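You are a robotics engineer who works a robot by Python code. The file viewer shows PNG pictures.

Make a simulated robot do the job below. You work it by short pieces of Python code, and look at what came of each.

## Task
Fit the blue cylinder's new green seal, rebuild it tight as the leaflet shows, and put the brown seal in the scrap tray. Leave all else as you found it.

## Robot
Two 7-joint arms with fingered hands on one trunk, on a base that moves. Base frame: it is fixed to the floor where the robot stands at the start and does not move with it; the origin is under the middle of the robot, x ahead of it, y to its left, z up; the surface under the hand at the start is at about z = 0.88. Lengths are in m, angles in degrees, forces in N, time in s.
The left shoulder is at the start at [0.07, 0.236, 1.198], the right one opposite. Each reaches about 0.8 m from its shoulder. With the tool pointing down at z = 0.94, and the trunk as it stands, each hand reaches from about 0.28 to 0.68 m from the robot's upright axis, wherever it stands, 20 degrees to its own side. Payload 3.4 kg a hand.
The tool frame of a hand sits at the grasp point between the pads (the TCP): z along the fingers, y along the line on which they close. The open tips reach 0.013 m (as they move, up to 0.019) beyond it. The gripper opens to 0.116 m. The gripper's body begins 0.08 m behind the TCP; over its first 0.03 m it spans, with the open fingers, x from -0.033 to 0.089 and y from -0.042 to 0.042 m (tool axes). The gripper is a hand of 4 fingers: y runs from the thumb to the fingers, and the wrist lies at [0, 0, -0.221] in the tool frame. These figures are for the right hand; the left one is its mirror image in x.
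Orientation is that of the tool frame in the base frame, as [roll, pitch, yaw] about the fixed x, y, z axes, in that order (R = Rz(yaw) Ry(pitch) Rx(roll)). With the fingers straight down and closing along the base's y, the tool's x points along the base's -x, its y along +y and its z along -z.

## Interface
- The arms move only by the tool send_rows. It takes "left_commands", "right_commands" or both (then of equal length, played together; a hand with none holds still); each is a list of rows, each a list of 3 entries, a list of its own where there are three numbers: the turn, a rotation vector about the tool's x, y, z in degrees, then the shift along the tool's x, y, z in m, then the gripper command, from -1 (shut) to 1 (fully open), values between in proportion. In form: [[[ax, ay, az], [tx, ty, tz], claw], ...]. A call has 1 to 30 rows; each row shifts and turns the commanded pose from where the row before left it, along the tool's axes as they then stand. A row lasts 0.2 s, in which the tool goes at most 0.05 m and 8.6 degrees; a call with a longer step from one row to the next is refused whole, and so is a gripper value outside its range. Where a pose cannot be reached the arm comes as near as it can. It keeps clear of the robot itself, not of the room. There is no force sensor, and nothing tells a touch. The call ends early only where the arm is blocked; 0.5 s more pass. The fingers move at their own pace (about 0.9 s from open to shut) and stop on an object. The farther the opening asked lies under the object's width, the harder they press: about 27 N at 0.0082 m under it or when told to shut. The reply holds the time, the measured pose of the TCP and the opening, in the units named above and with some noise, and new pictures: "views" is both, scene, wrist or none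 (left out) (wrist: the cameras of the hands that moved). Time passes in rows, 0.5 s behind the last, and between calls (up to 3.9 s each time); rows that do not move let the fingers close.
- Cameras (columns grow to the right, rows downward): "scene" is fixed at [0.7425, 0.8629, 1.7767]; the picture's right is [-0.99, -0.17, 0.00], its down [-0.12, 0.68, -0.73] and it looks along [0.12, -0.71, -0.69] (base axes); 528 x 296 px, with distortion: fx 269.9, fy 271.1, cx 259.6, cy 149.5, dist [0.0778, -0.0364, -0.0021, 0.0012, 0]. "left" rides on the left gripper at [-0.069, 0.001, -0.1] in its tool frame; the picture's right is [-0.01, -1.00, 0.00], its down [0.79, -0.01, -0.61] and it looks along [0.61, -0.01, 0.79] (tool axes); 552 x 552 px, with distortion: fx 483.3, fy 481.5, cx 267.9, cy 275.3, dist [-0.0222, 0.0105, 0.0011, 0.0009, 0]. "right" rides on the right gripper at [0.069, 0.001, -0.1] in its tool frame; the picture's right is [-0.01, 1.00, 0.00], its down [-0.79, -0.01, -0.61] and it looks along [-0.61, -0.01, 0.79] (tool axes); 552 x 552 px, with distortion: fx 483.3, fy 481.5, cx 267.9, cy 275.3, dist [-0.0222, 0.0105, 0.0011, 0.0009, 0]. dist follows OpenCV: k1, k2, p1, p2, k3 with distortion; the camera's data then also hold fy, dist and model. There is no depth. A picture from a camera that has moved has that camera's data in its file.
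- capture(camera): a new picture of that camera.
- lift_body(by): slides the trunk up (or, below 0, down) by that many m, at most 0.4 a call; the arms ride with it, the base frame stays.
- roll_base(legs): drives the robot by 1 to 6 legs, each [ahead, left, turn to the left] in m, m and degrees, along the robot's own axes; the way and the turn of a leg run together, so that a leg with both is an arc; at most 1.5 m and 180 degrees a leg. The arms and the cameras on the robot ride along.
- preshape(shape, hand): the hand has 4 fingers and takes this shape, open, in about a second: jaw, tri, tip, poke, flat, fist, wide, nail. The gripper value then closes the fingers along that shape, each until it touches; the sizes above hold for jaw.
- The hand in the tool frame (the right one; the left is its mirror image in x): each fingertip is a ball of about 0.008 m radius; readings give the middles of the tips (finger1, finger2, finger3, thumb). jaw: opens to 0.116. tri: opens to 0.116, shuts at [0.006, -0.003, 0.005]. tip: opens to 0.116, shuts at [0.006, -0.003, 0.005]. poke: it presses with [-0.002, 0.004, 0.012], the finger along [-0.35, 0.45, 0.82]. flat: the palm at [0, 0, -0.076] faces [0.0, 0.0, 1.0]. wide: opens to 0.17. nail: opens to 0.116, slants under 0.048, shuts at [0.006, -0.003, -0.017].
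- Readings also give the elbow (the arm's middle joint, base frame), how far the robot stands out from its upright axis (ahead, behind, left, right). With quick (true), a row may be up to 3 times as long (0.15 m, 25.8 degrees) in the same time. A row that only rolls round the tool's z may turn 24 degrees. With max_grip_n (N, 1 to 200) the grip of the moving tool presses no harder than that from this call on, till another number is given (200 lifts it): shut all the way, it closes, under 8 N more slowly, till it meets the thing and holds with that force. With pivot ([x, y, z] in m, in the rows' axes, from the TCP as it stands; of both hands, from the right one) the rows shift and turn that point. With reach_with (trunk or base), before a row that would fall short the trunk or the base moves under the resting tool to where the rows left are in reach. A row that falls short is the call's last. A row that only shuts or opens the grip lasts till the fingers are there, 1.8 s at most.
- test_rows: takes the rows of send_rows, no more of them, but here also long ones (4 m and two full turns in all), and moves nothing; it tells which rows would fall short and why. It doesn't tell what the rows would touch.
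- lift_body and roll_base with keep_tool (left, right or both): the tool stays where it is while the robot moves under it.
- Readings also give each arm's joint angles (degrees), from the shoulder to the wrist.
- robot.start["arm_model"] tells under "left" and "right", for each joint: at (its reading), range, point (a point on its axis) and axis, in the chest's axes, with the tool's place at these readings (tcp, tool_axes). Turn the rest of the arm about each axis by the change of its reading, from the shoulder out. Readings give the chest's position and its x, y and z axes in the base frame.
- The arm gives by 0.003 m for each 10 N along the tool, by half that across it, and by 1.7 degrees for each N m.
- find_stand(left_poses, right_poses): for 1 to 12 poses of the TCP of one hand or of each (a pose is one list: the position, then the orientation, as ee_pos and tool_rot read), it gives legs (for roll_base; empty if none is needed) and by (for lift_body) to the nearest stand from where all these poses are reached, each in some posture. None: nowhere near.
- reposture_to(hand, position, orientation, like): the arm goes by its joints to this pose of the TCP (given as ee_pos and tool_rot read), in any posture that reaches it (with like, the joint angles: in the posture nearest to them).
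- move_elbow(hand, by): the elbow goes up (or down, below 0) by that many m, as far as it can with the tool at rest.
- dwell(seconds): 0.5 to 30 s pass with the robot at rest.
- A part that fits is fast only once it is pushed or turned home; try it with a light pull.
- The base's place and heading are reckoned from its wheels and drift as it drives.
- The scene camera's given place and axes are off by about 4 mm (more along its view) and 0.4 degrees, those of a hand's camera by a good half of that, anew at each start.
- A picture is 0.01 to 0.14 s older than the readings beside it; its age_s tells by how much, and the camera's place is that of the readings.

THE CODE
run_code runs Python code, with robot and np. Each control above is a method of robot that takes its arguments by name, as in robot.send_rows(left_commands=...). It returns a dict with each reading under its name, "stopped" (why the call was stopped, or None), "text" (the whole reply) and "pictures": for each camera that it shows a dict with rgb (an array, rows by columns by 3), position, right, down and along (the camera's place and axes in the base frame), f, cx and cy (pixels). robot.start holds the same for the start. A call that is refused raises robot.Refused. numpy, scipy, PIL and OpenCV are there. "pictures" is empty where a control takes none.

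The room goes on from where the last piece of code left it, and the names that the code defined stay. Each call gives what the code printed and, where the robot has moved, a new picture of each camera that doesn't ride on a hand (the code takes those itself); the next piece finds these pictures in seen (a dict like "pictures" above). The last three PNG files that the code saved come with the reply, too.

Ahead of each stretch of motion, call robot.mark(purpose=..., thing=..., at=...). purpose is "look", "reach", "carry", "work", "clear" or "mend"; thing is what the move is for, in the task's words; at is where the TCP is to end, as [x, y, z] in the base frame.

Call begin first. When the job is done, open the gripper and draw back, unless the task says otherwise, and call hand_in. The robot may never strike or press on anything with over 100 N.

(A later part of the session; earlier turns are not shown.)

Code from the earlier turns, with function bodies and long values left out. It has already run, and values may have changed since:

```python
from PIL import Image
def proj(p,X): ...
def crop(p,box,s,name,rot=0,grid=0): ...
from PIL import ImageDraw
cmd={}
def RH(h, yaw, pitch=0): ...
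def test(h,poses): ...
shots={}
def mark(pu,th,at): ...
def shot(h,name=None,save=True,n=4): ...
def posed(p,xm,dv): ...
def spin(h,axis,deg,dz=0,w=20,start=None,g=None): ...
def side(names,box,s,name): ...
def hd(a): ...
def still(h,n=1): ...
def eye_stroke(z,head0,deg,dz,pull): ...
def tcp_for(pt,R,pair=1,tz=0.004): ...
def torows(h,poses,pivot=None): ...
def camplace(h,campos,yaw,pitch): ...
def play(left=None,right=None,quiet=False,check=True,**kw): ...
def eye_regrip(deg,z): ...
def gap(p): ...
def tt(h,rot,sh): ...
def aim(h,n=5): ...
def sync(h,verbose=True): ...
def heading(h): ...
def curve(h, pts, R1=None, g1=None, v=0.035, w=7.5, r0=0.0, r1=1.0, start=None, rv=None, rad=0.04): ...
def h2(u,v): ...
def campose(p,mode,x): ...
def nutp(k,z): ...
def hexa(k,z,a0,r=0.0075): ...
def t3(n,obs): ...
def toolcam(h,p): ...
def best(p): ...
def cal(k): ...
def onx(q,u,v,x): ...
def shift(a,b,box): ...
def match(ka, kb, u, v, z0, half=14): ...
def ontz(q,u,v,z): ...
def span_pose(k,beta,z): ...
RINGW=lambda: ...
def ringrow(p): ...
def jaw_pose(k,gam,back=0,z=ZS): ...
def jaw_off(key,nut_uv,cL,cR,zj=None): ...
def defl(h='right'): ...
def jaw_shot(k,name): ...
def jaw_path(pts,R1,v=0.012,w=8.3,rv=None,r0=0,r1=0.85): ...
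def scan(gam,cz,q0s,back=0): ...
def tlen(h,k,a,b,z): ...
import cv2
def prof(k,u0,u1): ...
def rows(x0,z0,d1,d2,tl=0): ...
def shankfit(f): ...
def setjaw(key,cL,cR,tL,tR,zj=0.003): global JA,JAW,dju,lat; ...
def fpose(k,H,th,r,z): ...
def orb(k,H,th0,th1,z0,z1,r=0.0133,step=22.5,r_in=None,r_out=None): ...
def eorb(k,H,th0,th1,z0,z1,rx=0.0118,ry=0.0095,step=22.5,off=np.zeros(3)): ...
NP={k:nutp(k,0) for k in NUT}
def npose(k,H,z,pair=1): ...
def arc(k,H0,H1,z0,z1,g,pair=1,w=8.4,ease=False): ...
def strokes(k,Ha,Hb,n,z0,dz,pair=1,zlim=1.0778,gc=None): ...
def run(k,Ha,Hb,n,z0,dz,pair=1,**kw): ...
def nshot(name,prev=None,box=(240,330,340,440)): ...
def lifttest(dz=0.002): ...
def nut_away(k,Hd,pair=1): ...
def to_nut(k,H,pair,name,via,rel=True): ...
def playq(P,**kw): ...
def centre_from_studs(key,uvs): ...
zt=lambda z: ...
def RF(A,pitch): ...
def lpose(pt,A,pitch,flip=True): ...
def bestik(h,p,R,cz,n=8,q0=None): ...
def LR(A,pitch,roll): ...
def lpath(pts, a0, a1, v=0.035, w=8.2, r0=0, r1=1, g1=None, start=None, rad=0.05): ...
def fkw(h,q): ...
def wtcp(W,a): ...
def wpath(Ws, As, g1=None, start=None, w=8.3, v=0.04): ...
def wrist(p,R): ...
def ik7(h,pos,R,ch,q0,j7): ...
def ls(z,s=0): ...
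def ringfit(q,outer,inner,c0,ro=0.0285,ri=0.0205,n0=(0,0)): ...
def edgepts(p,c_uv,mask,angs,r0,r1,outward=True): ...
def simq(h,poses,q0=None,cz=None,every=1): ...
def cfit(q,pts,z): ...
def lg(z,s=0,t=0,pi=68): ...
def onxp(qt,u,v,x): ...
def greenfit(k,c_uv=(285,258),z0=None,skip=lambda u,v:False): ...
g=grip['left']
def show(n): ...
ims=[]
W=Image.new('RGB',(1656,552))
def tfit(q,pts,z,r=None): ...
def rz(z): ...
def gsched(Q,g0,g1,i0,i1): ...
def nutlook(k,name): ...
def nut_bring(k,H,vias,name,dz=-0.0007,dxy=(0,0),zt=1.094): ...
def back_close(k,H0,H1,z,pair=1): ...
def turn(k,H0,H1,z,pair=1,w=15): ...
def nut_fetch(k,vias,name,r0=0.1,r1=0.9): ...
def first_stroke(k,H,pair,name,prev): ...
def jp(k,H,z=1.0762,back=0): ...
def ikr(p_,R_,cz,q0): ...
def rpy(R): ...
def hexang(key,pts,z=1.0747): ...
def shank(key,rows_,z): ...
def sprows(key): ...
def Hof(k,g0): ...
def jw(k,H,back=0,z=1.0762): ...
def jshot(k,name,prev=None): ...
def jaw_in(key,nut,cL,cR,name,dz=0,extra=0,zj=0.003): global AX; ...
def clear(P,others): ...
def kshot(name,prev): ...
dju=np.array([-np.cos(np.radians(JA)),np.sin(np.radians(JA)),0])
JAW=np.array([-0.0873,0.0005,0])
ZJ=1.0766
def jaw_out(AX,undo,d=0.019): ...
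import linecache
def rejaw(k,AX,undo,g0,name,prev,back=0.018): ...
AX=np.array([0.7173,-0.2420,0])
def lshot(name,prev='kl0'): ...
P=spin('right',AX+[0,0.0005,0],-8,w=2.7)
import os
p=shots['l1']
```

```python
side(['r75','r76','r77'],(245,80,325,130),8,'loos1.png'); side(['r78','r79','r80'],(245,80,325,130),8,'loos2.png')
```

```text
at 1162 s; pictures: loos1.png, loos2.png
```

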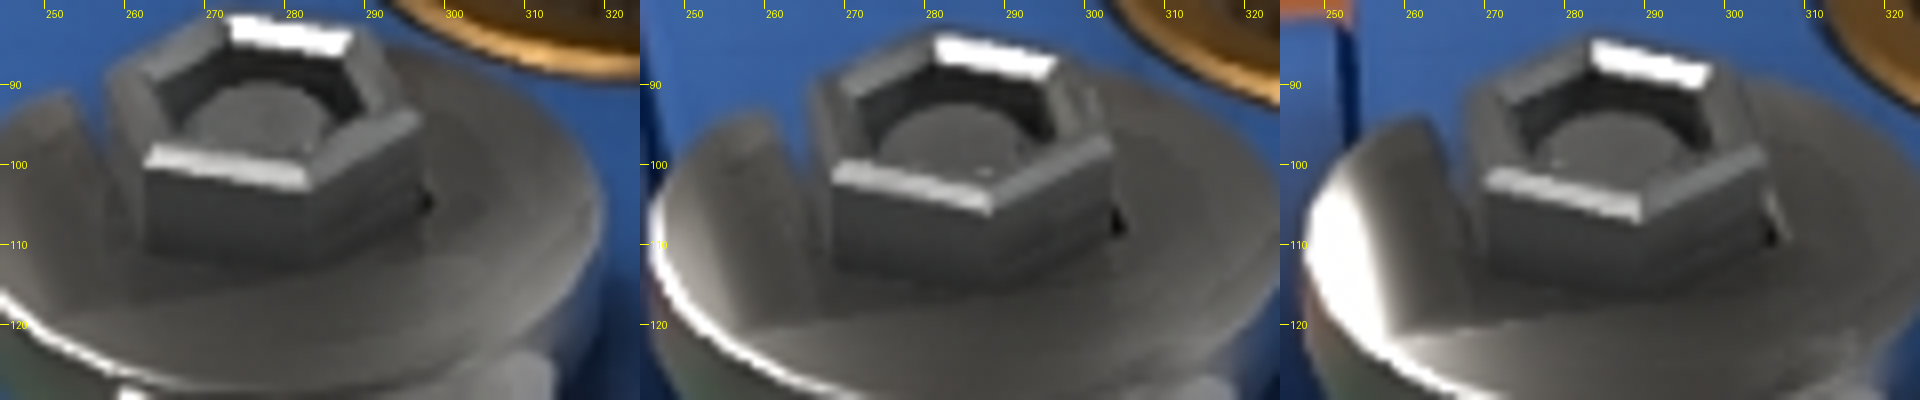

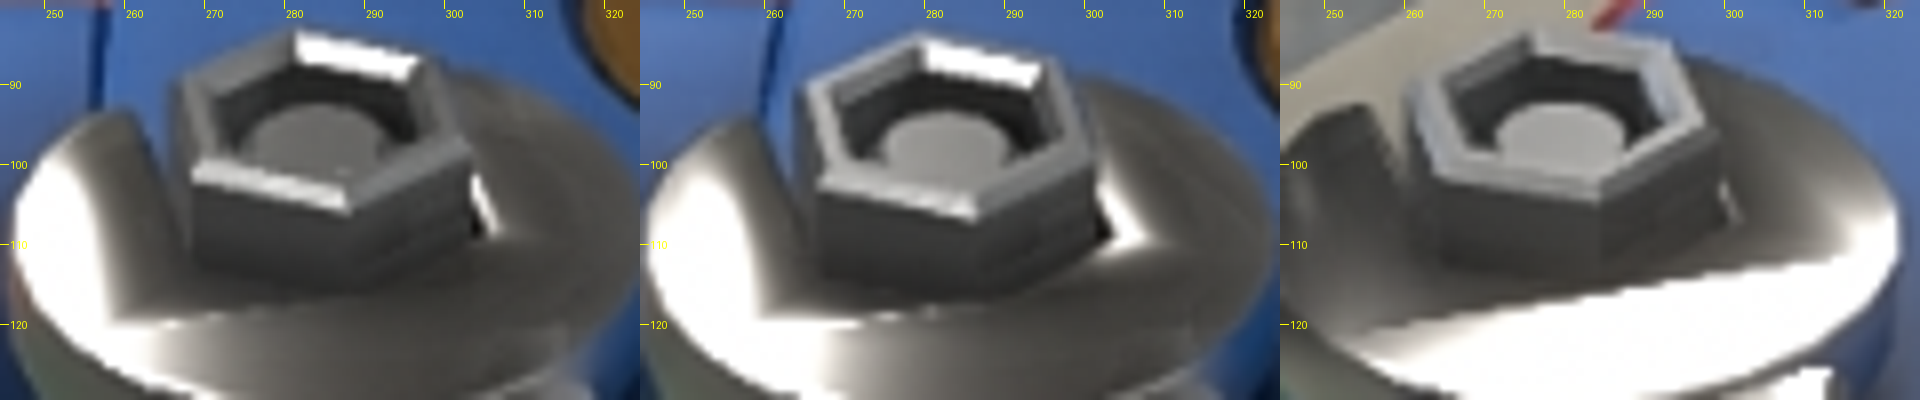

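```python
P=spin('right',AX+[0,0.0008,0],-8,w=2.7)
play(right=P); defl(); kshot('k16','k15'); lshot('kl9')
```

```text
right pos [ 0.6363 -0.2773  1.0762] err mm [ 1.1 -6.   0. ] deg [ 0.  -0.1  0.3] w 0.0102 q [115.6, 43.2, -102.5, 80.4, 107.0, -98.0, -93.9] t 1163.6
  tool-frame err mm [ 0.9 -6.  -0. ] deg [-0.  -0.1 -0.3] tips y [8.9, 11.8, -14.1, -16.1] z [3.9, 4.8, 6.0, 5.4]
H 19.1
{'head': [1.18, -0.6], 'plate': [1.17, -0.13], 'tray': [1.58, 0.52], 'mat': [0.93, 0.03]}
at 1164 s; pictures: scene, a.png
```

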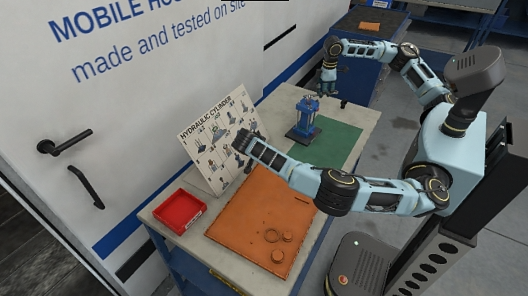

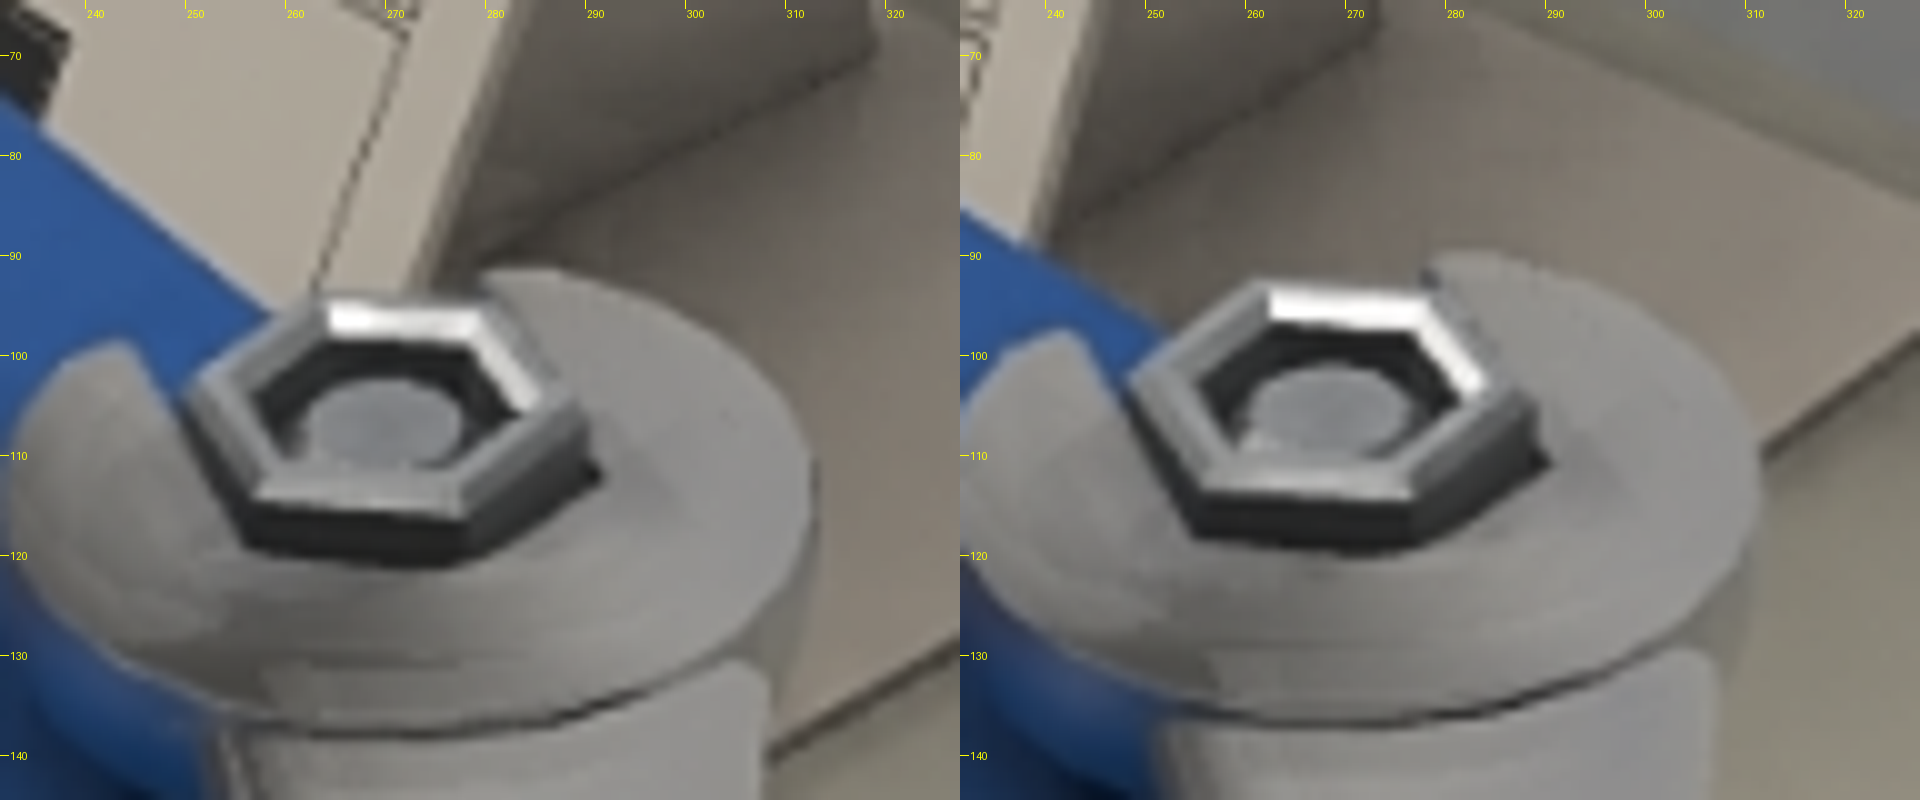

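```python
from scipy.ndimage import map_coordinates
import matplotlib; matplotlib.use('Agg'); import matplotlib.pyplot as plt
def rect(key,c,R=0.010,n=200):
    q=toolcam('right',shots[key]); zt=shots[key]['tcp'][2]-1.0747
    C0=ontz(q,*c,zt); f=(C0-q['position'])*[1,1,0]; f/=np.linalg.norm(f); r=np.array([-f[1],f[0],0])
    if r[1]>0: r=-r
    g=np.linspace(-R,R,n); X=C0+g[None,:,None]*r-g[:,None,None]*f
    uv=proj(q,X.reshape(-1,3)); im=shots[key]['rgb'].astype(float)
    return np.stack([map_coordinates(im[...,k],[uv[:,1],uv[:,0]],order=3).reshape(n,n) for k in range(3)],-1).clip(0,255)
CS={'r75':(277.3,91.5),'r77':(286.5,95),'r79':(283,94.7),'r80':(279.7,93),'k2':(284.5,103.5),'k3':(280.3,102.8),'k6':(277.8,104.8),'k8':(273,104.4),'k10':(269.4,103.1),'k14':(272.5,103),'k15':(269.4,104.3),'k16':(268,102.9)}
ims=[rect(k,c) for k,c in CS.items()]
W=np.vstack([np.hstack(ims[i:i+4]) for i in (0,4,8)]).astype(np.uint8); Image.fromarray(W).resize((1600,1200),Image.BICUBIC).save('rectn.png')
fig,ax=plt.subplots(figsize=(14,7))
g=np.linspace(10,-10,200)
for (k,c),im in zip(CS.items(),ims): ax.plot(g,im[:,92:108].mean((1,2)),label=k)
ax.legend(); ax.grid(); fig.savefig('prof.png')
```

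```text
Traceback (most recent call last):
  File "code370", line 2, in <module>
    import matplotlib; matplotlib.use('Agg'); import matplotlib.pyplot as plt
    ^^^^^^^^^^^^^^^^^
ModuleNotFoundError: No module named 'matplotlib'
at 1164 s; pictures: none, as the robot has not moved
```

```python
def rect(key,c,R=0.010,n=200):
    q=toolcam('right',shots[key]); zt=shots[key]['tcp'][2]-1.0747
    C0=ontz(q,*c,zt); f=(C0-q['position'])*[1,1,0]; f/=np.linalg.norm(f); r=np.array([-f[1],f[0],0])
    if r[1]>0: r=-r
    g=np.linspace(-R,R,n); X=C0+g[None,:,None]*r-g[:,None,None]*f
    uv=proj(q,X.reshape(-1,3)); im=shots[key]['rgb'].astype(float)
    return np.stack([map_coordinates(im[...,k],[uv[:,1],uv[:,0]],order=3).reshape(n,n) for k in range(3)],-1).clip(0,255)
CS={'r75':(277.3,91.5),'r77':(286.5,95),'r79':(283,94.7),'r80':(279.7,93),'k2':(284.5,103.5),'k3':(280.3,102.8),'k6':(277.8,104.8),'k8':(273,104.4),'k10':(269.4,103.1),'k14':(272.5,103),'k15':(269.4,104.3),'k16':(268,102.9)}
ims=[rect(k,c) for k,c in CS.items()]
W=np.vstack([np.hstack(ims[i:i+4]) for i in (0,4,8)]).astype(np.uint8); Image.fromarray(W).resize((1600,1200),Image.BICUBIC).save('rectn.png')
g=np.linspace(10,-10,200)
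for (k,c),im in zip(CS.items(),ims):
    pr=im[:,90:110].mean((1,2)); d=np.gradient(pr)
    a=35+np.argmin(d[35:75]); b=a+5+np.argmax(d[a+5:105]); e=150+np.argmin(d[150:185])
    print(k,'inner far edge %.2f stud edge %.2f near edge %.2f | band %.2f stud-near %.2f'%(g[a],g[b],g[e],g[a]-g[b],g[b]-g[e]))
```

```text
r75 inner far edge 3.97 stud edge 1.06 near edge -6.78 | band 2.91 stud-near 7.84
r77 inner far edge 4.17 stud edge 0.95 near edge -7.19 | band 3.22 stud-near 8.14
r79 inner far edge 3.97 stud edge 0.75 near edge -7.29 | band 3.22 stud-near 8.04
r80 inner far edge 4.07 stud edge 0.35 near edge -6.88 | band 3.72 stud-near 7.24
k2 inner far edge 3.77 stud edge 0.65 near edge -7.09 | band 3.12 stud-near 7.74
k3 inner far edge 3.57 stud edge 0.75 near edge -7.09 | band 2.81 stud-near 7.84
k6 inner far edge 3.77 stud edge 0.85 near edge -7.09 | band 2.91 stud-near 7.94
k8 inner far edge 3.57 stud edge 0.65 near edge -7.09 | band 2.91 stud-near 7.74
k10 inner far edge 3.47 stud edge 0.95 near edge -6.88 | band 2.51 stud-near 7.84
k14 inner far edge 3.87 stud edge 0.95 near edge -6.68 | band 2.91 stud-near 7.64
k15 inner far edge 3.67 stud edge 1.16 near edge -6.68 | band 2.51 stud-near 7.84
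k16 inner far edge 3.87 stud edge 0.95 near edge -6.88 | band 2.91 stud-near 7.84
at 1164 s; pictures: rectn.png
```

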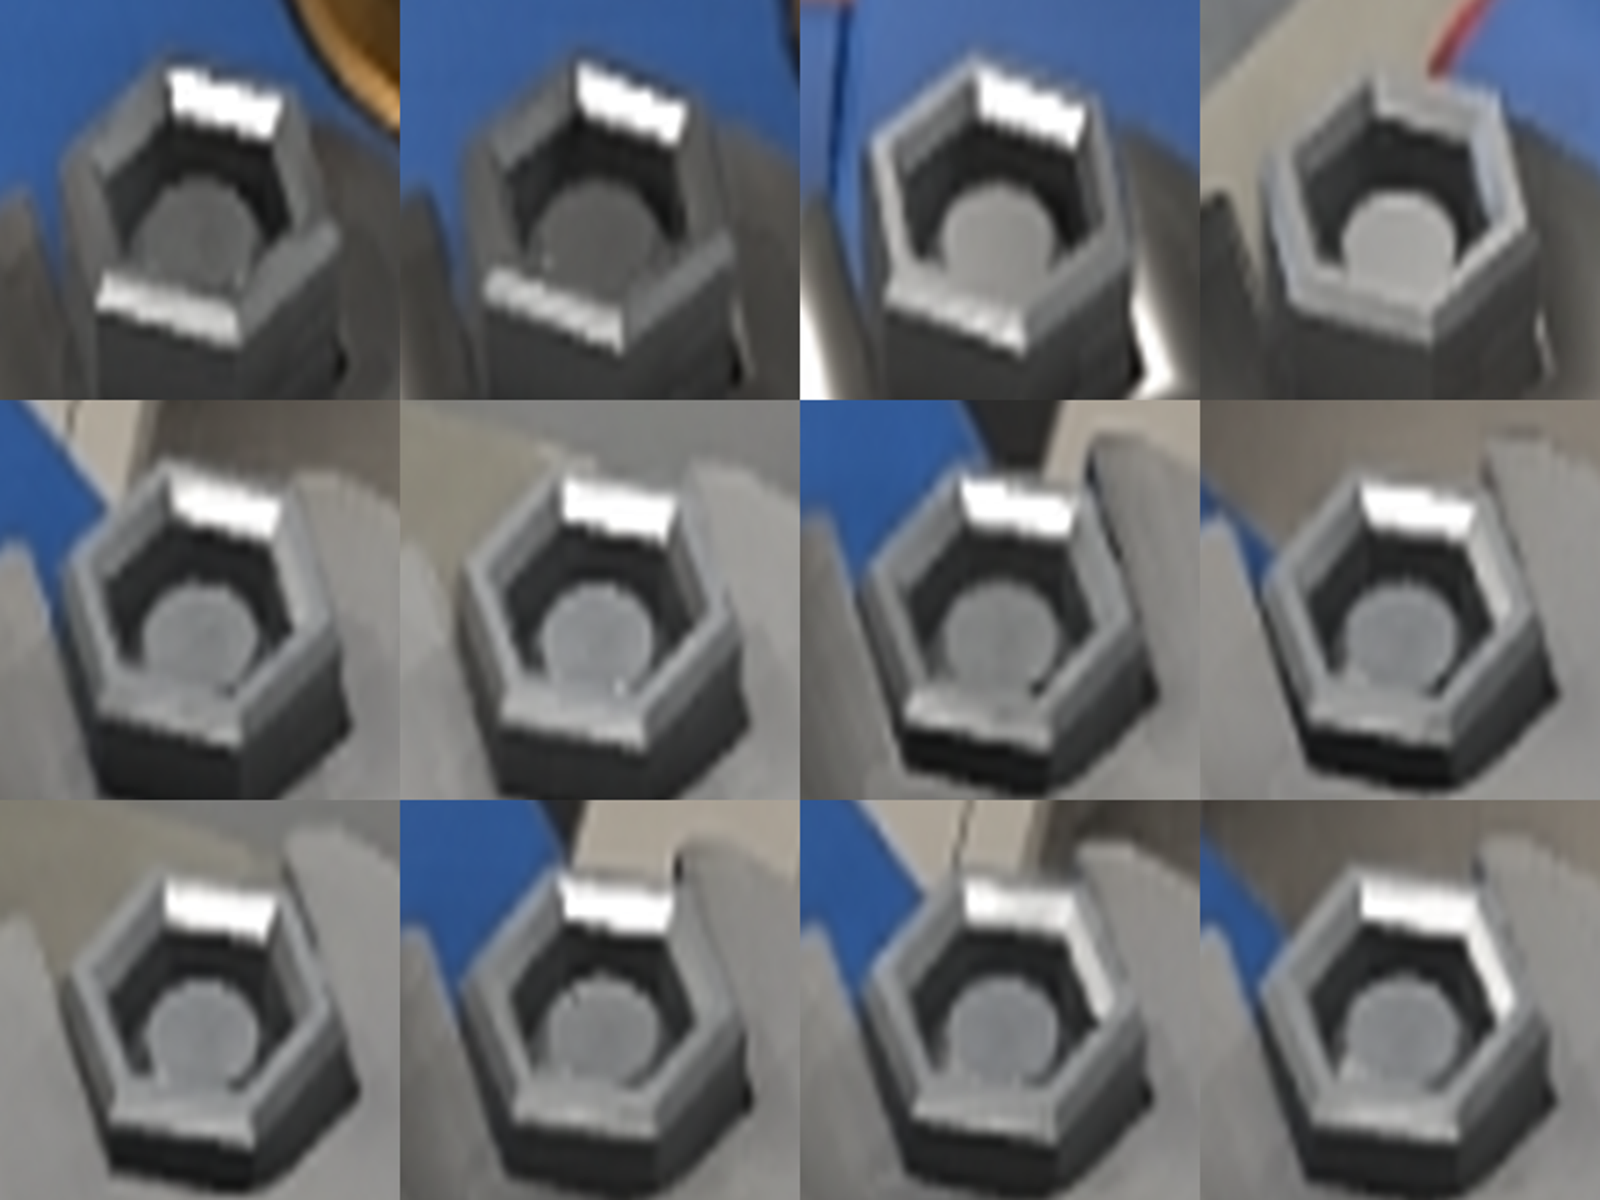

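```python
print(hexang('k16',[(248.2,102),(260.8,92),(278.8,92.7),(288,103.8),(276.5,114),(255.5,113)]))
P=spin('right',AX+[0,0.0008,0],-10,w=3.4)
play(right=P); defl(); kshot('k17','k16'); lshot('kl10')
```

```text
(np.float64(44.2), array([ 0.7166, -0.2395]), np.float64(7.4), np.float64(0.43))
right pos [ 0.6338 -0.2634  1.0768] err mm [ 2.6 -6.8  0.6] deg [0.  0.  0.3] w 0.0102 q [117.8, 42.8, -104.7, 82.8, 109.1, -97.0, -81.8] t 1165.0
  tool-frame err mm [-1.5 -7.1 -0.6] deg [-0.   0.  -0.3] tips y [8.9, 11.8, -14.1, -17.2] z [3.9, 4.8, 6.0, 4.8]
H 9.1
{'head': [1.12, -0.68], 'plate': [1.1, 0.29], 'tray': [1.23, 1.89], 'mat': [1.05, 0.04]}
at 1165 s; pictures: scene, a.png
```

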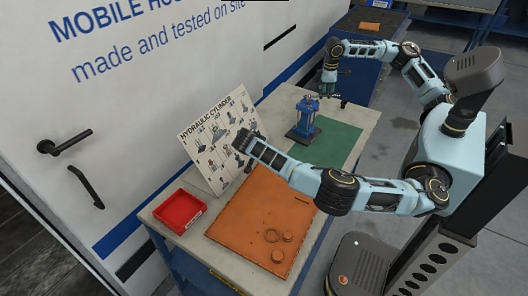

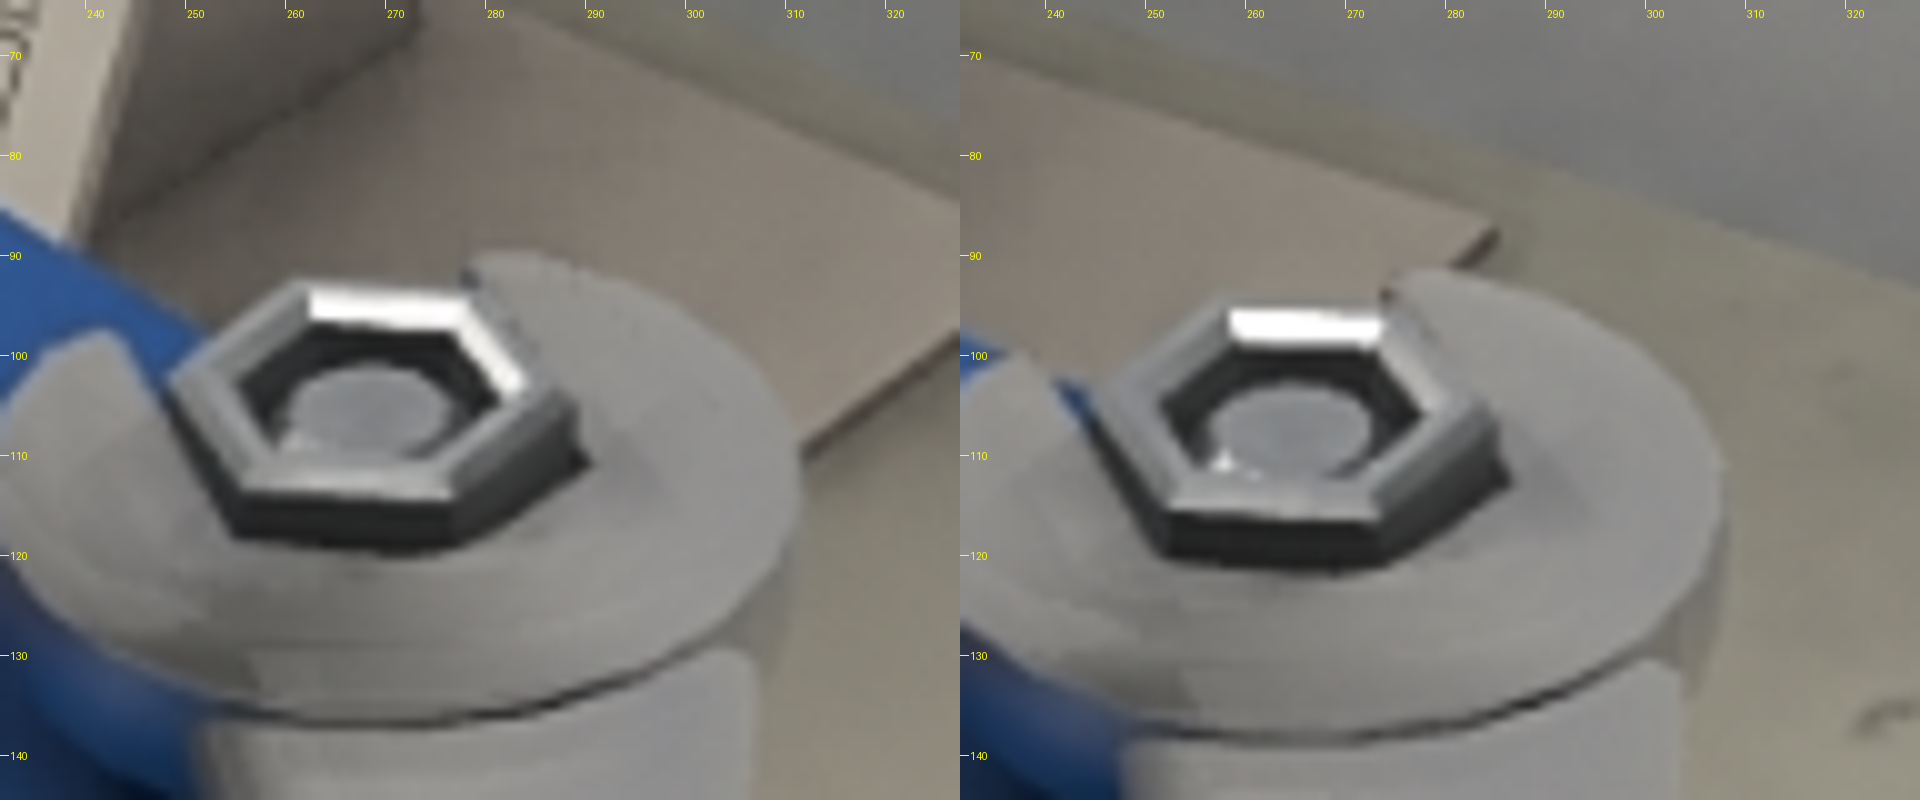

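```python
print(hexang('k17',[(244.3,104),(256.8,93.8),(275,94.3),(284.5,105.3),(273,115.8),(252.3,115)]))
ims=[]
for k in ['NL','NR','FL']:
    for key in ['top1','sp7','j1','j2','j3','k0','k1','k3','k4','k5','k6','k9','k11','k12','k13','k17']:
        try: q=cal(key)
        except Exception as e: continue
        X=NP[k]+[0,0,1.0747]
        if (X-q['position'])@q['along']<0.05: continue
        u,v=proj(q,X)[0]
        if 20<u<530 and 25<v<530: print(k,key,round(u),round(v)); ims.append((k,key,u,v))
W=Image.new('RGB',(8*200,((len(ims)+7)//8)*200))
for i,(k,key,u,v) in enumerate(ims):
    im=Image.fromarray(shots[key]['rgb']).crop((int(u)-33,int(v)-33,int(u)+34,int(v)+34)).resize((200,200),Image.BICUBIC); ImageDraw.Draw(im).text((2,2),k+' '+key,fill='yellow'); W.paste(im,(i%8*200,i//8*200))
W.save('nutsall.png')
```

```text
(np.float64(35.3), array([ 0.7161, -0.2388]), np.float64(7.3), np.float64(0.39))
NL k1 69 60
NL k3 45 158
NL k5 138 25
NL k6 86 64
NL k9 40 132
NL k13 93 53
NL k17 37 126
NR j1 115 78
NR j2 120 96
NR j3 116 76
NR k0 116 76
NR k1 137 135
NR k3 205 210
NR k4 118 86
NR k5 117 106
NR k6 121 150
NR k9 172 198
NR k11 123 79
NR k12 120 104
NR k13 114 140
NR k17 161 196
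FL k3 143 69
FL k6 222 32
FL k9 154 56
FL k12 284 25
FL k13 230 29
FL k17 155 54
at 1165 s; pictures: nutsall.png
```

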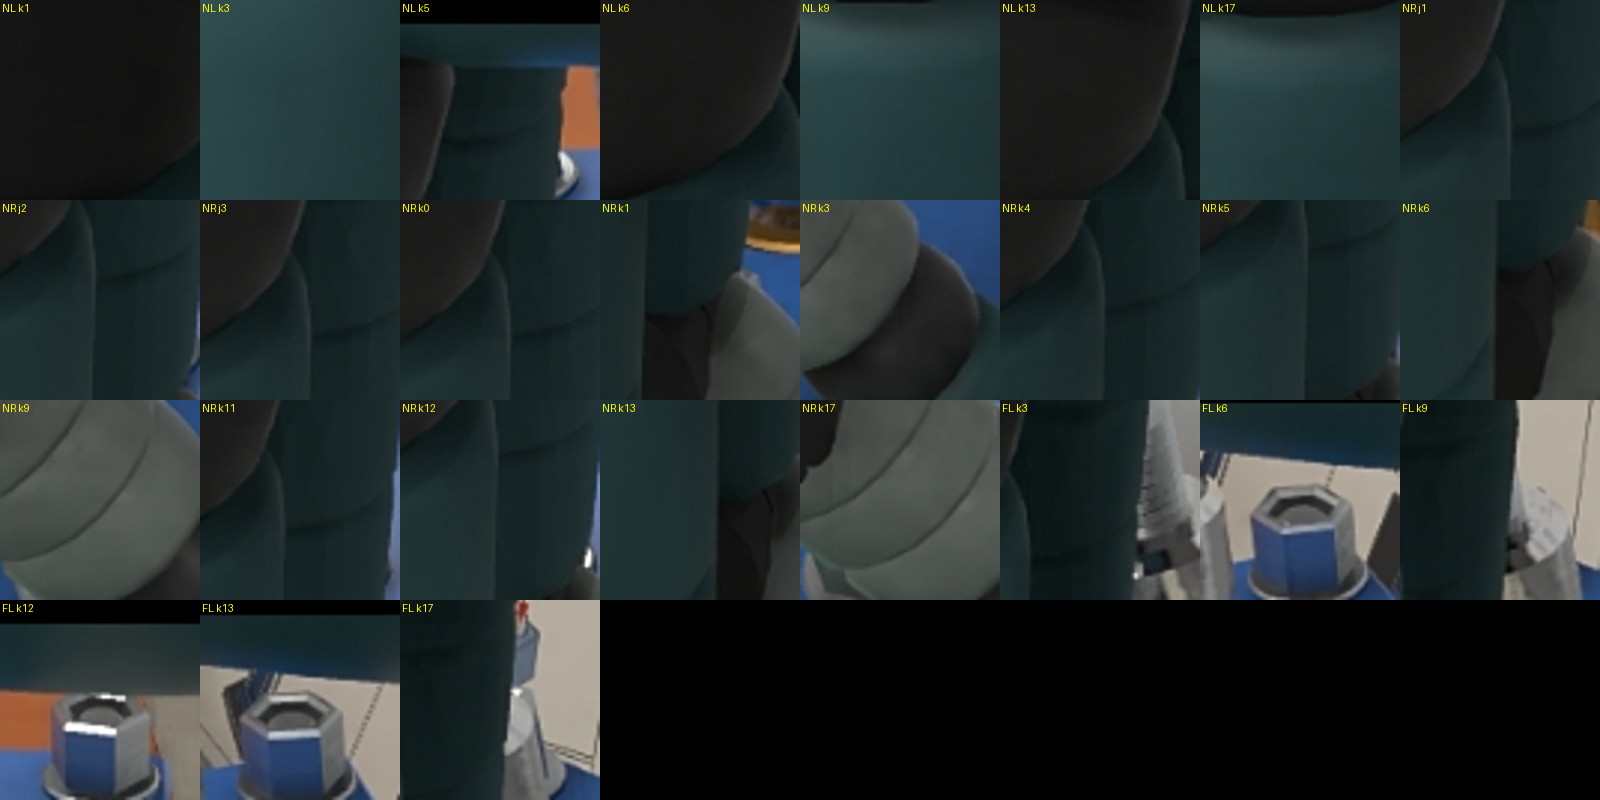

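```python
q=cal('kl10'); crop(q,(235,145,335,180),16,'nl_side.png',grid=5)
for k in ['NL','FL','NR','FR']:
    d=q['position']-NP[k]; print(k,proj(q,NP[k]+[0,0,1.07]).round(1),'view az',np.degrees(np.arctan2(d[1],d[0])).round(1),'px/mm',(483/np.linalg.norm(d[:2])/1000).round(2))
```

```text
NL [[314.2 163.9]] view az 65.7 px/mm 1.05
FL [[252.8 163.3]] view az 72.8 px/mm 1.03
NR [[316.9 162.4]] view az 65.4 px/mm 0.93
FR [[262.3 161.9]] view az 71.7 px/mm 0.92
at 1165 s; pictures: nl_side.png
```

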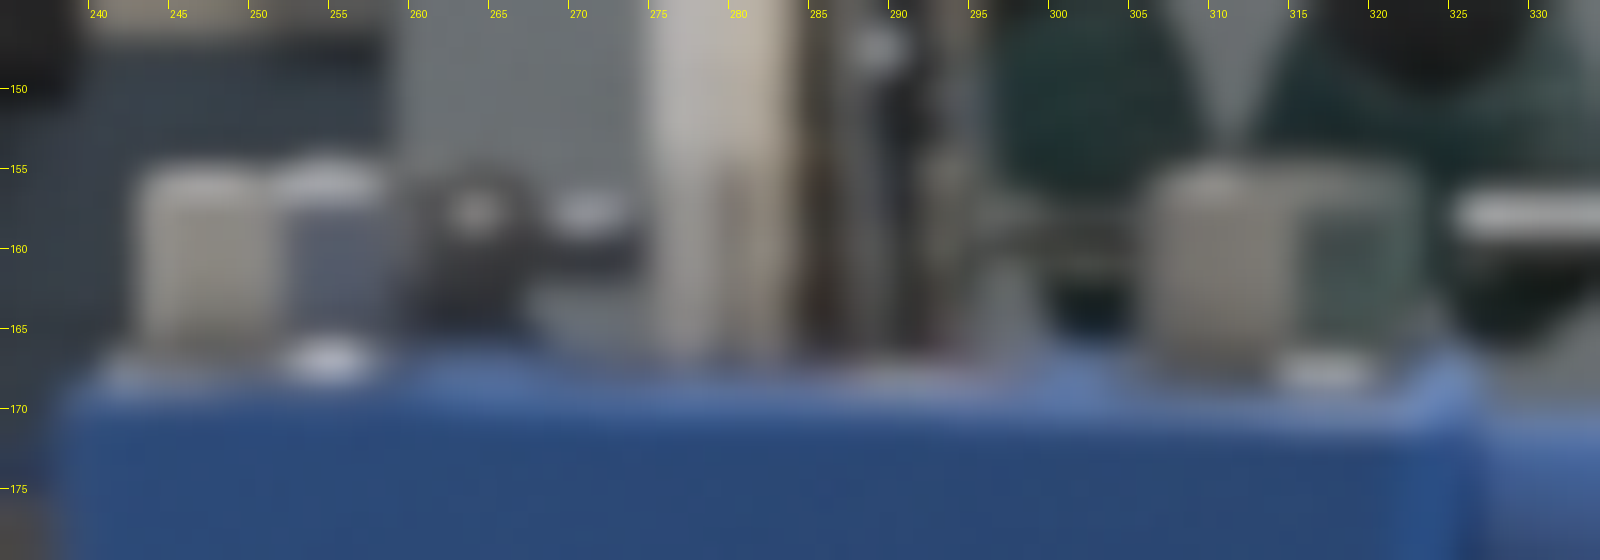

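```python
NDONE={'FR':35.3}
def transit(AXo,undo,k,g0,vias,name,prev,zt=1.094,back=0.018,v=0.02,rv=None):
    H=Hof(k,g0); print('H',H)
    P=jaw_out(AXo,undo); p,R,g=P[-1]; R1=RH('right',H)
    j0=p+R@JAW; je=jw(k,H,back,ZJ)
    pts=[j0+R@(-dju*0.004)+[0,0,zt-j0[2]]]+[np.r_[x,zt] for x in vias]+[jw(k,H,back+0.010,zt-0.004),je]
    Q=curve('right',pts,R1,v=v,w=8.0,start=(j0,R,g),rad=0.015,r0=0.1,r1=0.85,rv=rv)
    Q=[(p-R@JAW,R,g) for p,R,g in Q]
    return P,Q
P,Q=transit(AX+[-0.0005,0.0015,0],9,'NL',200,[(0.668,-0.215)],'k18','k11')
for p,R,g in Q: print((p+R@JAW).round(3),round(np.linalg.norm((p+R@JAW)[:2]-[0.7046,-0.203])*1000))
test('right',P+Q)
pe=jp('NL',4.7,ZJ); test('right',[(*pe,-1)]+spin('right',NP['NL'],-110,w=10,start=(*pe,-1)))
```

```text
H 4.699999999999994
[ 0.701 -0.253  1.082] 50
[ 0.695 -0.25   1.093] 48
[ 0.683 -0.234  1.094] 38
[ 0.672 -0.218  1.094] 36
[ 0.667 -0.199  1.092] 38
[ 0.667 -0.179  1.09 ] 45
[ 0.672 -0.171  1.081] 46
[ 0.675 -0.17   1.077] 44
every row is in reach
right fingertips at the last pose, as now bent (base frame): [[0.569, -0.17, 1.073], [0.606, -0.165, 1.072], [0.608, -0.19, 1.072], [0.572, -0.196, 1.072]]
every row is in reach
right fingertips at the last pose, as now bent (base frame): [[0.729, -0.063, 1.073], [0.72, -0.101, 1.072], [0.696, -0.094, 1.072], [0.703, -0.058, 1.072]]
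at 1165 s; pictures: scene
```

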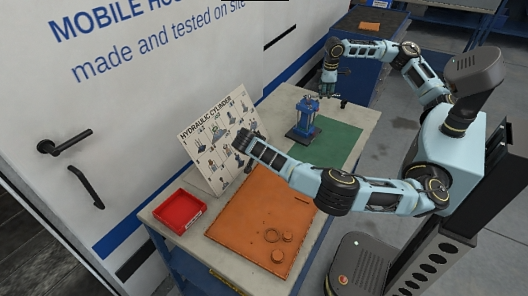

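```python
mark('clear','first nut',P[-1][0])
Qe=Q[-1][0]
mark('reach','second nut (diagonal), with the spanner',Qe)
play(right=P+Q); defl(); jshot('NL','k18','k11')
```

```text
right pos [ 0.5886 -0.1776  1.076 ] err mm [ 0.5 -0.  -0.6] deg [-0.   0.2  0. ] w 0.0076 q [120.3, 44.6, -102.0, 101.4, 112.7, -95.4, -60.0] t 1168.5
  tool-frame err mm [-0.5 -0.1  0.6] deg [ 0.   0.2 -0. ] tips y [12.6, 11.9, -13.3, -11.0] z [4.8, 5.7, 3.7, 4.9]
pred nut [[269.8  76.8]] H 4.7
at 1168 s; pictures: scene, a.png
```

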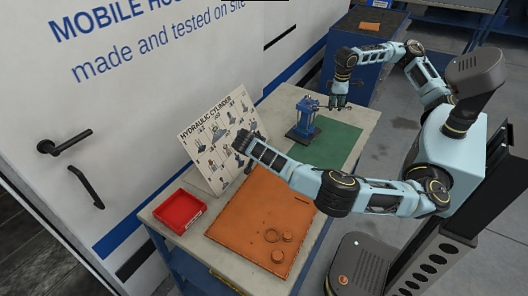

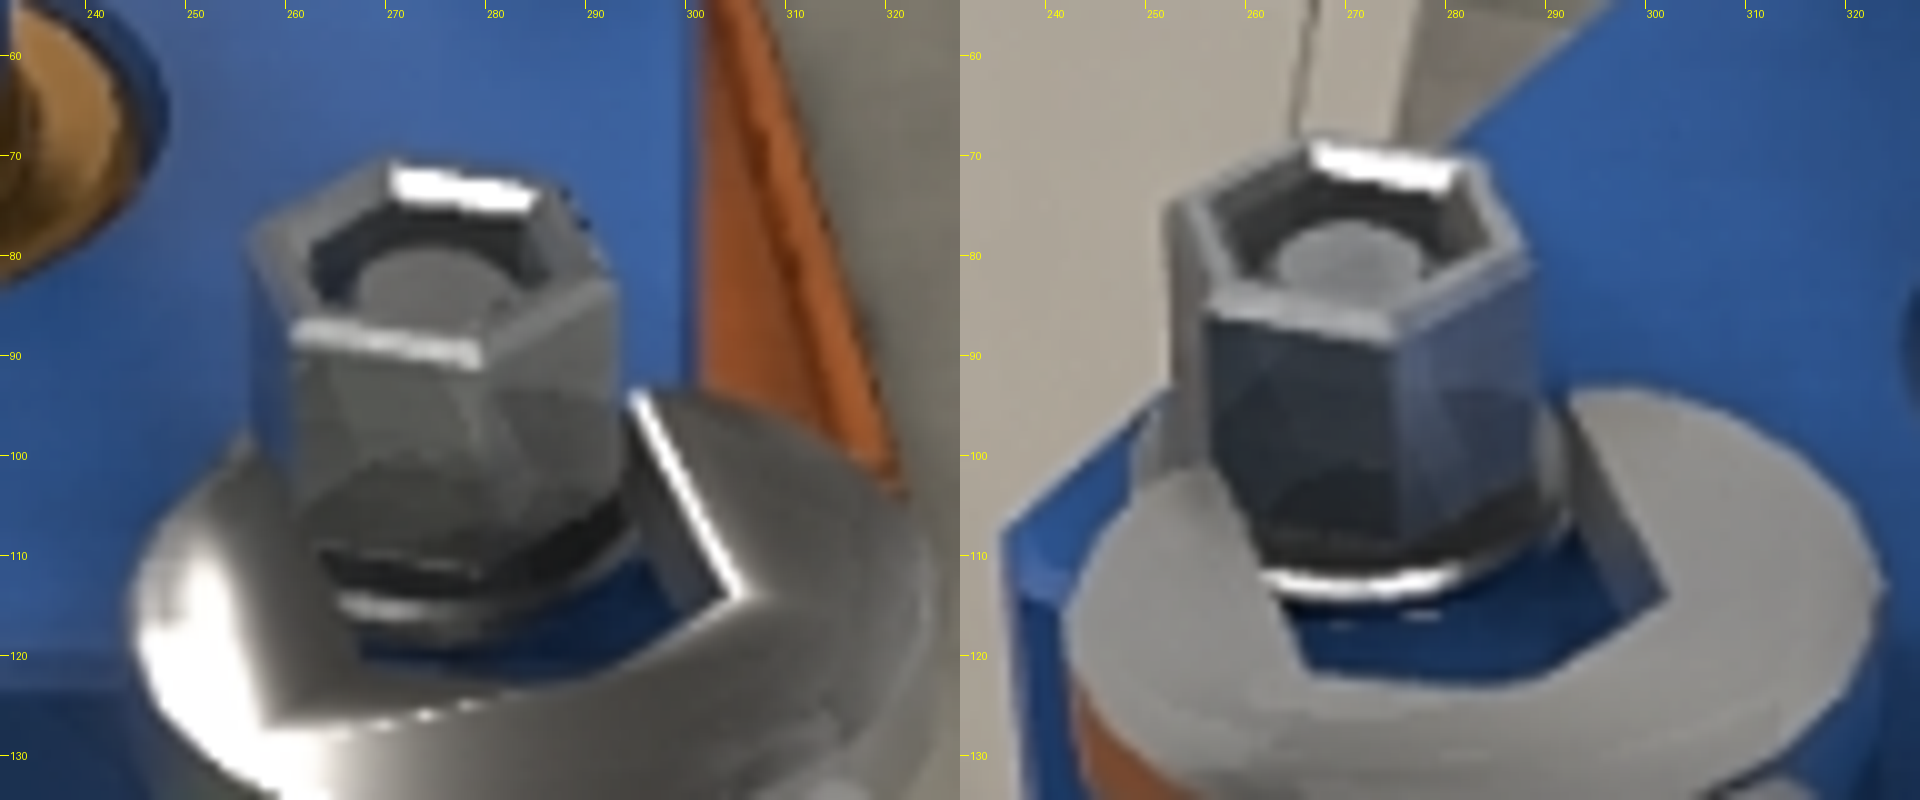

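```python
print(hexang('k18',[(252,74.5),(266,67.8),(282.8,70.2),(288.5,80.3),(274.8,88),(256.3,85.3)]))
setjaw('k18',(266.5,121.8),(302,113.7),(256.8,101),(292,93.5),0.0048)
side(['k1','k11','k18'],(210,50,370,552),3,'k18s.png')
```

```text
(np.float64(19.2), array([ 0.6915, -0.164 ]), np.float64(7.2), np.float64(0.24))
jaw angle 15.5 20.4 width 0.0136 centre [-0.0872  0.0011  0.0048]
at 1168 s; pictures: k18s.png
```

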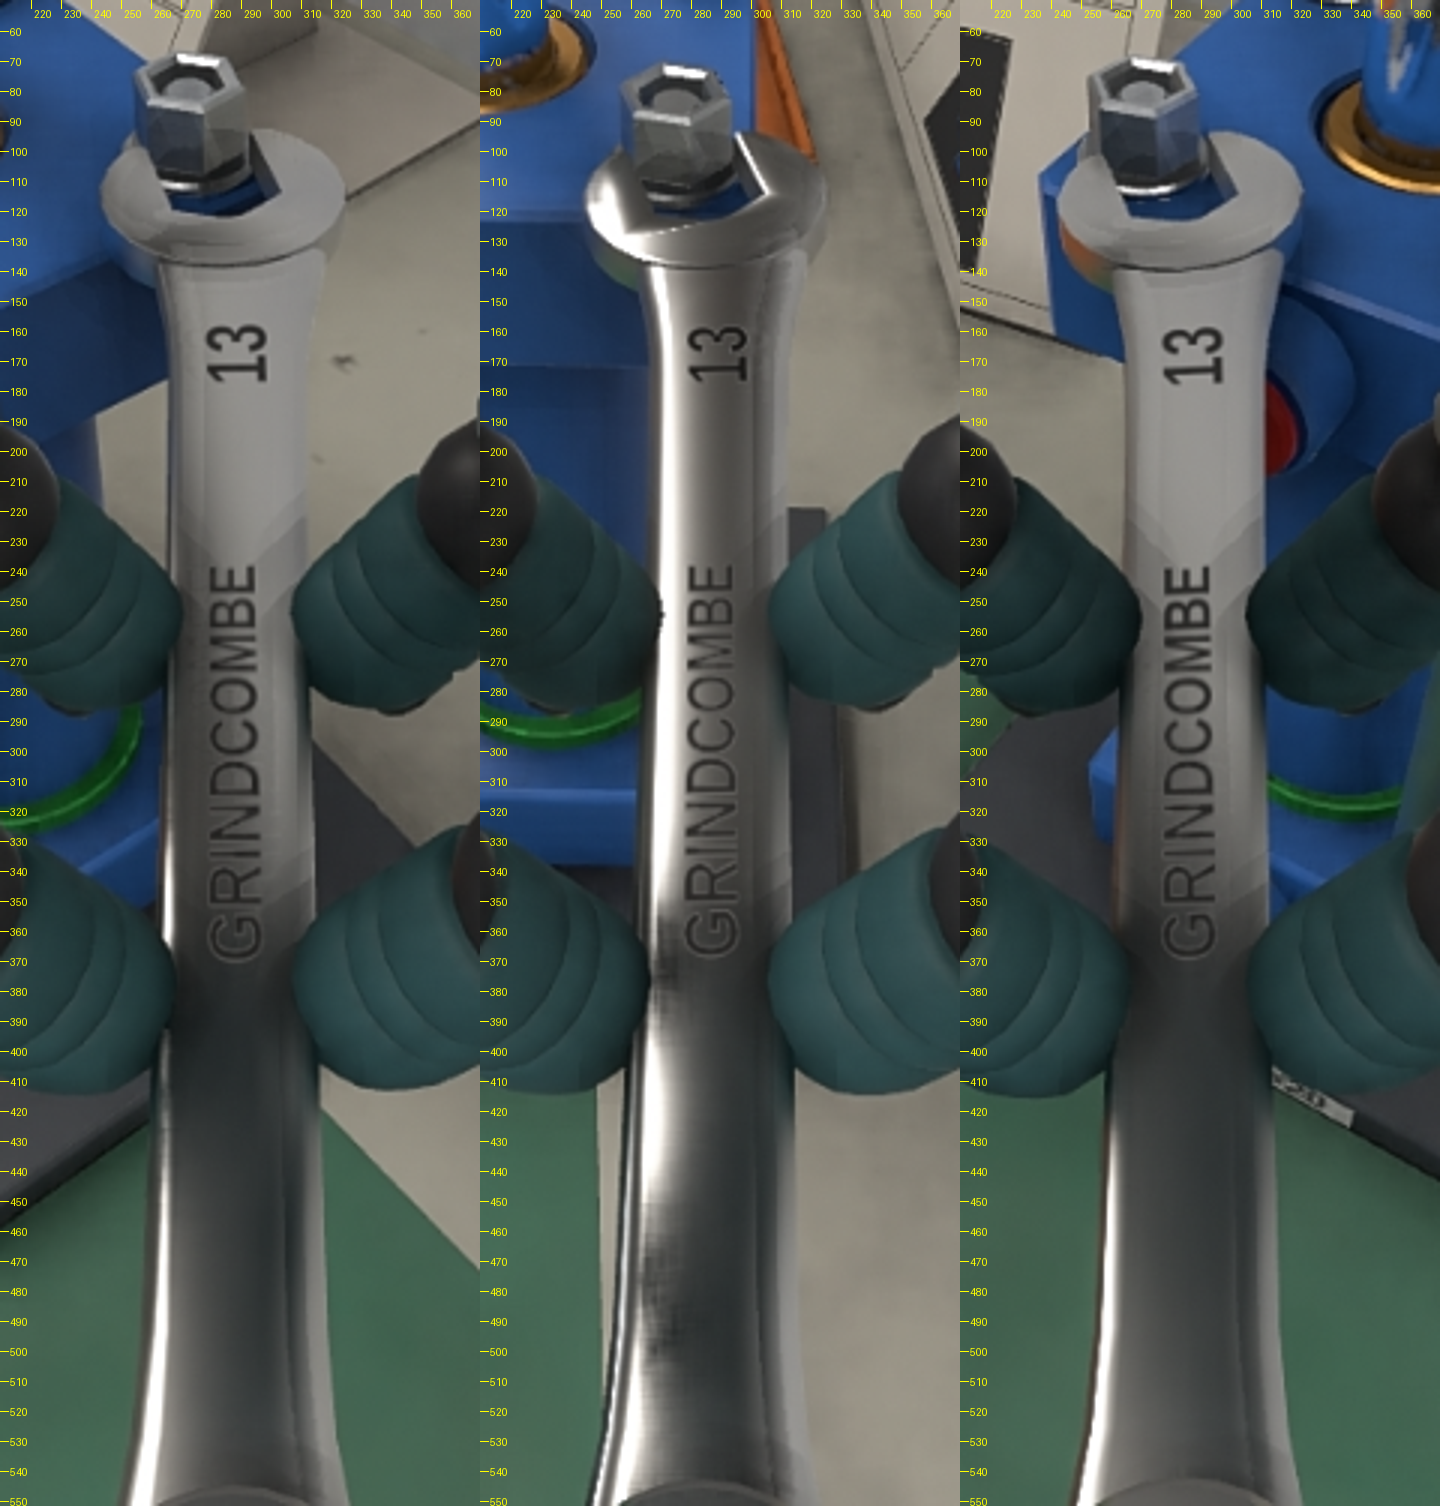

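```python
jaw_in('k18',(270.1,77.6),(266.5,121.8),(302,113.7),'k19',zj=0.0048,extra=0.0005,dz=0.0008); print(AX,NP['NL'])
```

```text
nut-jaw along 18.0 left -0.38 jaw [-0.0872  0.0011  0.0048]
  tool-frame err mm [ 0.7 -1.1  0.1] deg [-0.1  0.2 -0.1] tips y [11.8, 11.8, -13.3, -12.0] z [3.5, 4.1, 3.7, 3.8]
[ 0.69226386 -0.16395936  1.077125  ] [ 0.69202015 -0.16387871  0.        ]
at 1170 s; pictures: scene, a.png
```

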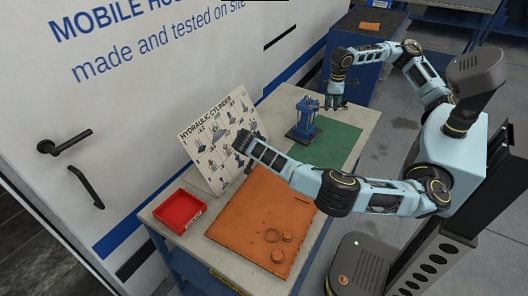

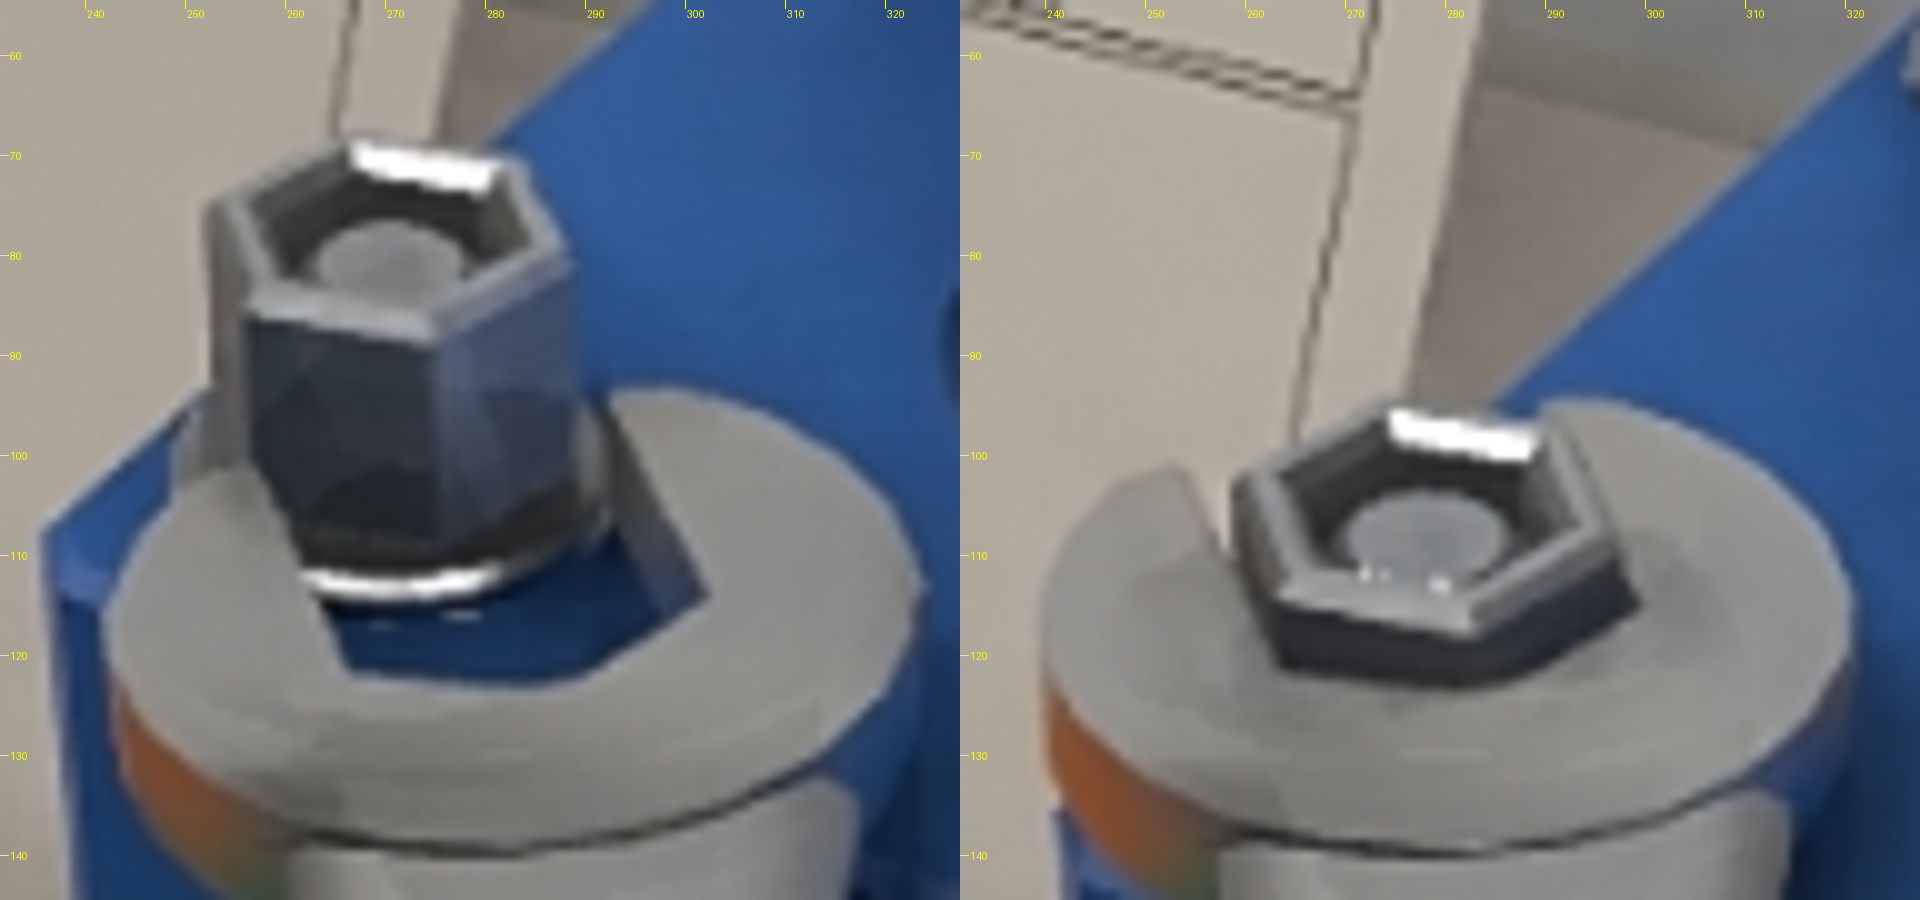

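```python
AX=np.array([0.6921,-0.1635,0]); p0,R0=cmd['right']
P=spin('right',AX,-80,w=6.5,dz=-0.0004,start=(p0+R0@np.array([0,0.0004,0]),R0,-1))
mark('work','second nut: tighten with the spanner',P[-1][0])
play(right=P); defl(); kshot('k20','k19'); lshot('kl11')
```

```text
right pos [ 0.6625 -0.0814  1.0792] err mm [-6.4 -1.8  2.5] deg [-0.   0.5  0.8] w 0.0106 q [122.3, 17.9, -108.9, 79.7, 121.7, -89.1, 19.8] t 1173.6
  tool-frame err mm [-0.1 -6.6 -2.5] deg [ 0.5  0.1 -0.8] tips y [2.9, 11.4, -15.1, -21.1] z [1.9, 4.2, 5.3, 7.2]
H -75.3
{'head': [-2.25, 1.49], 'plate': [-5.25, 4.67], 'tray': [-3.64, 3.15], 'mat': [-1.12, 0.28]}
at 1174 s; pictures: scene, a.png
```

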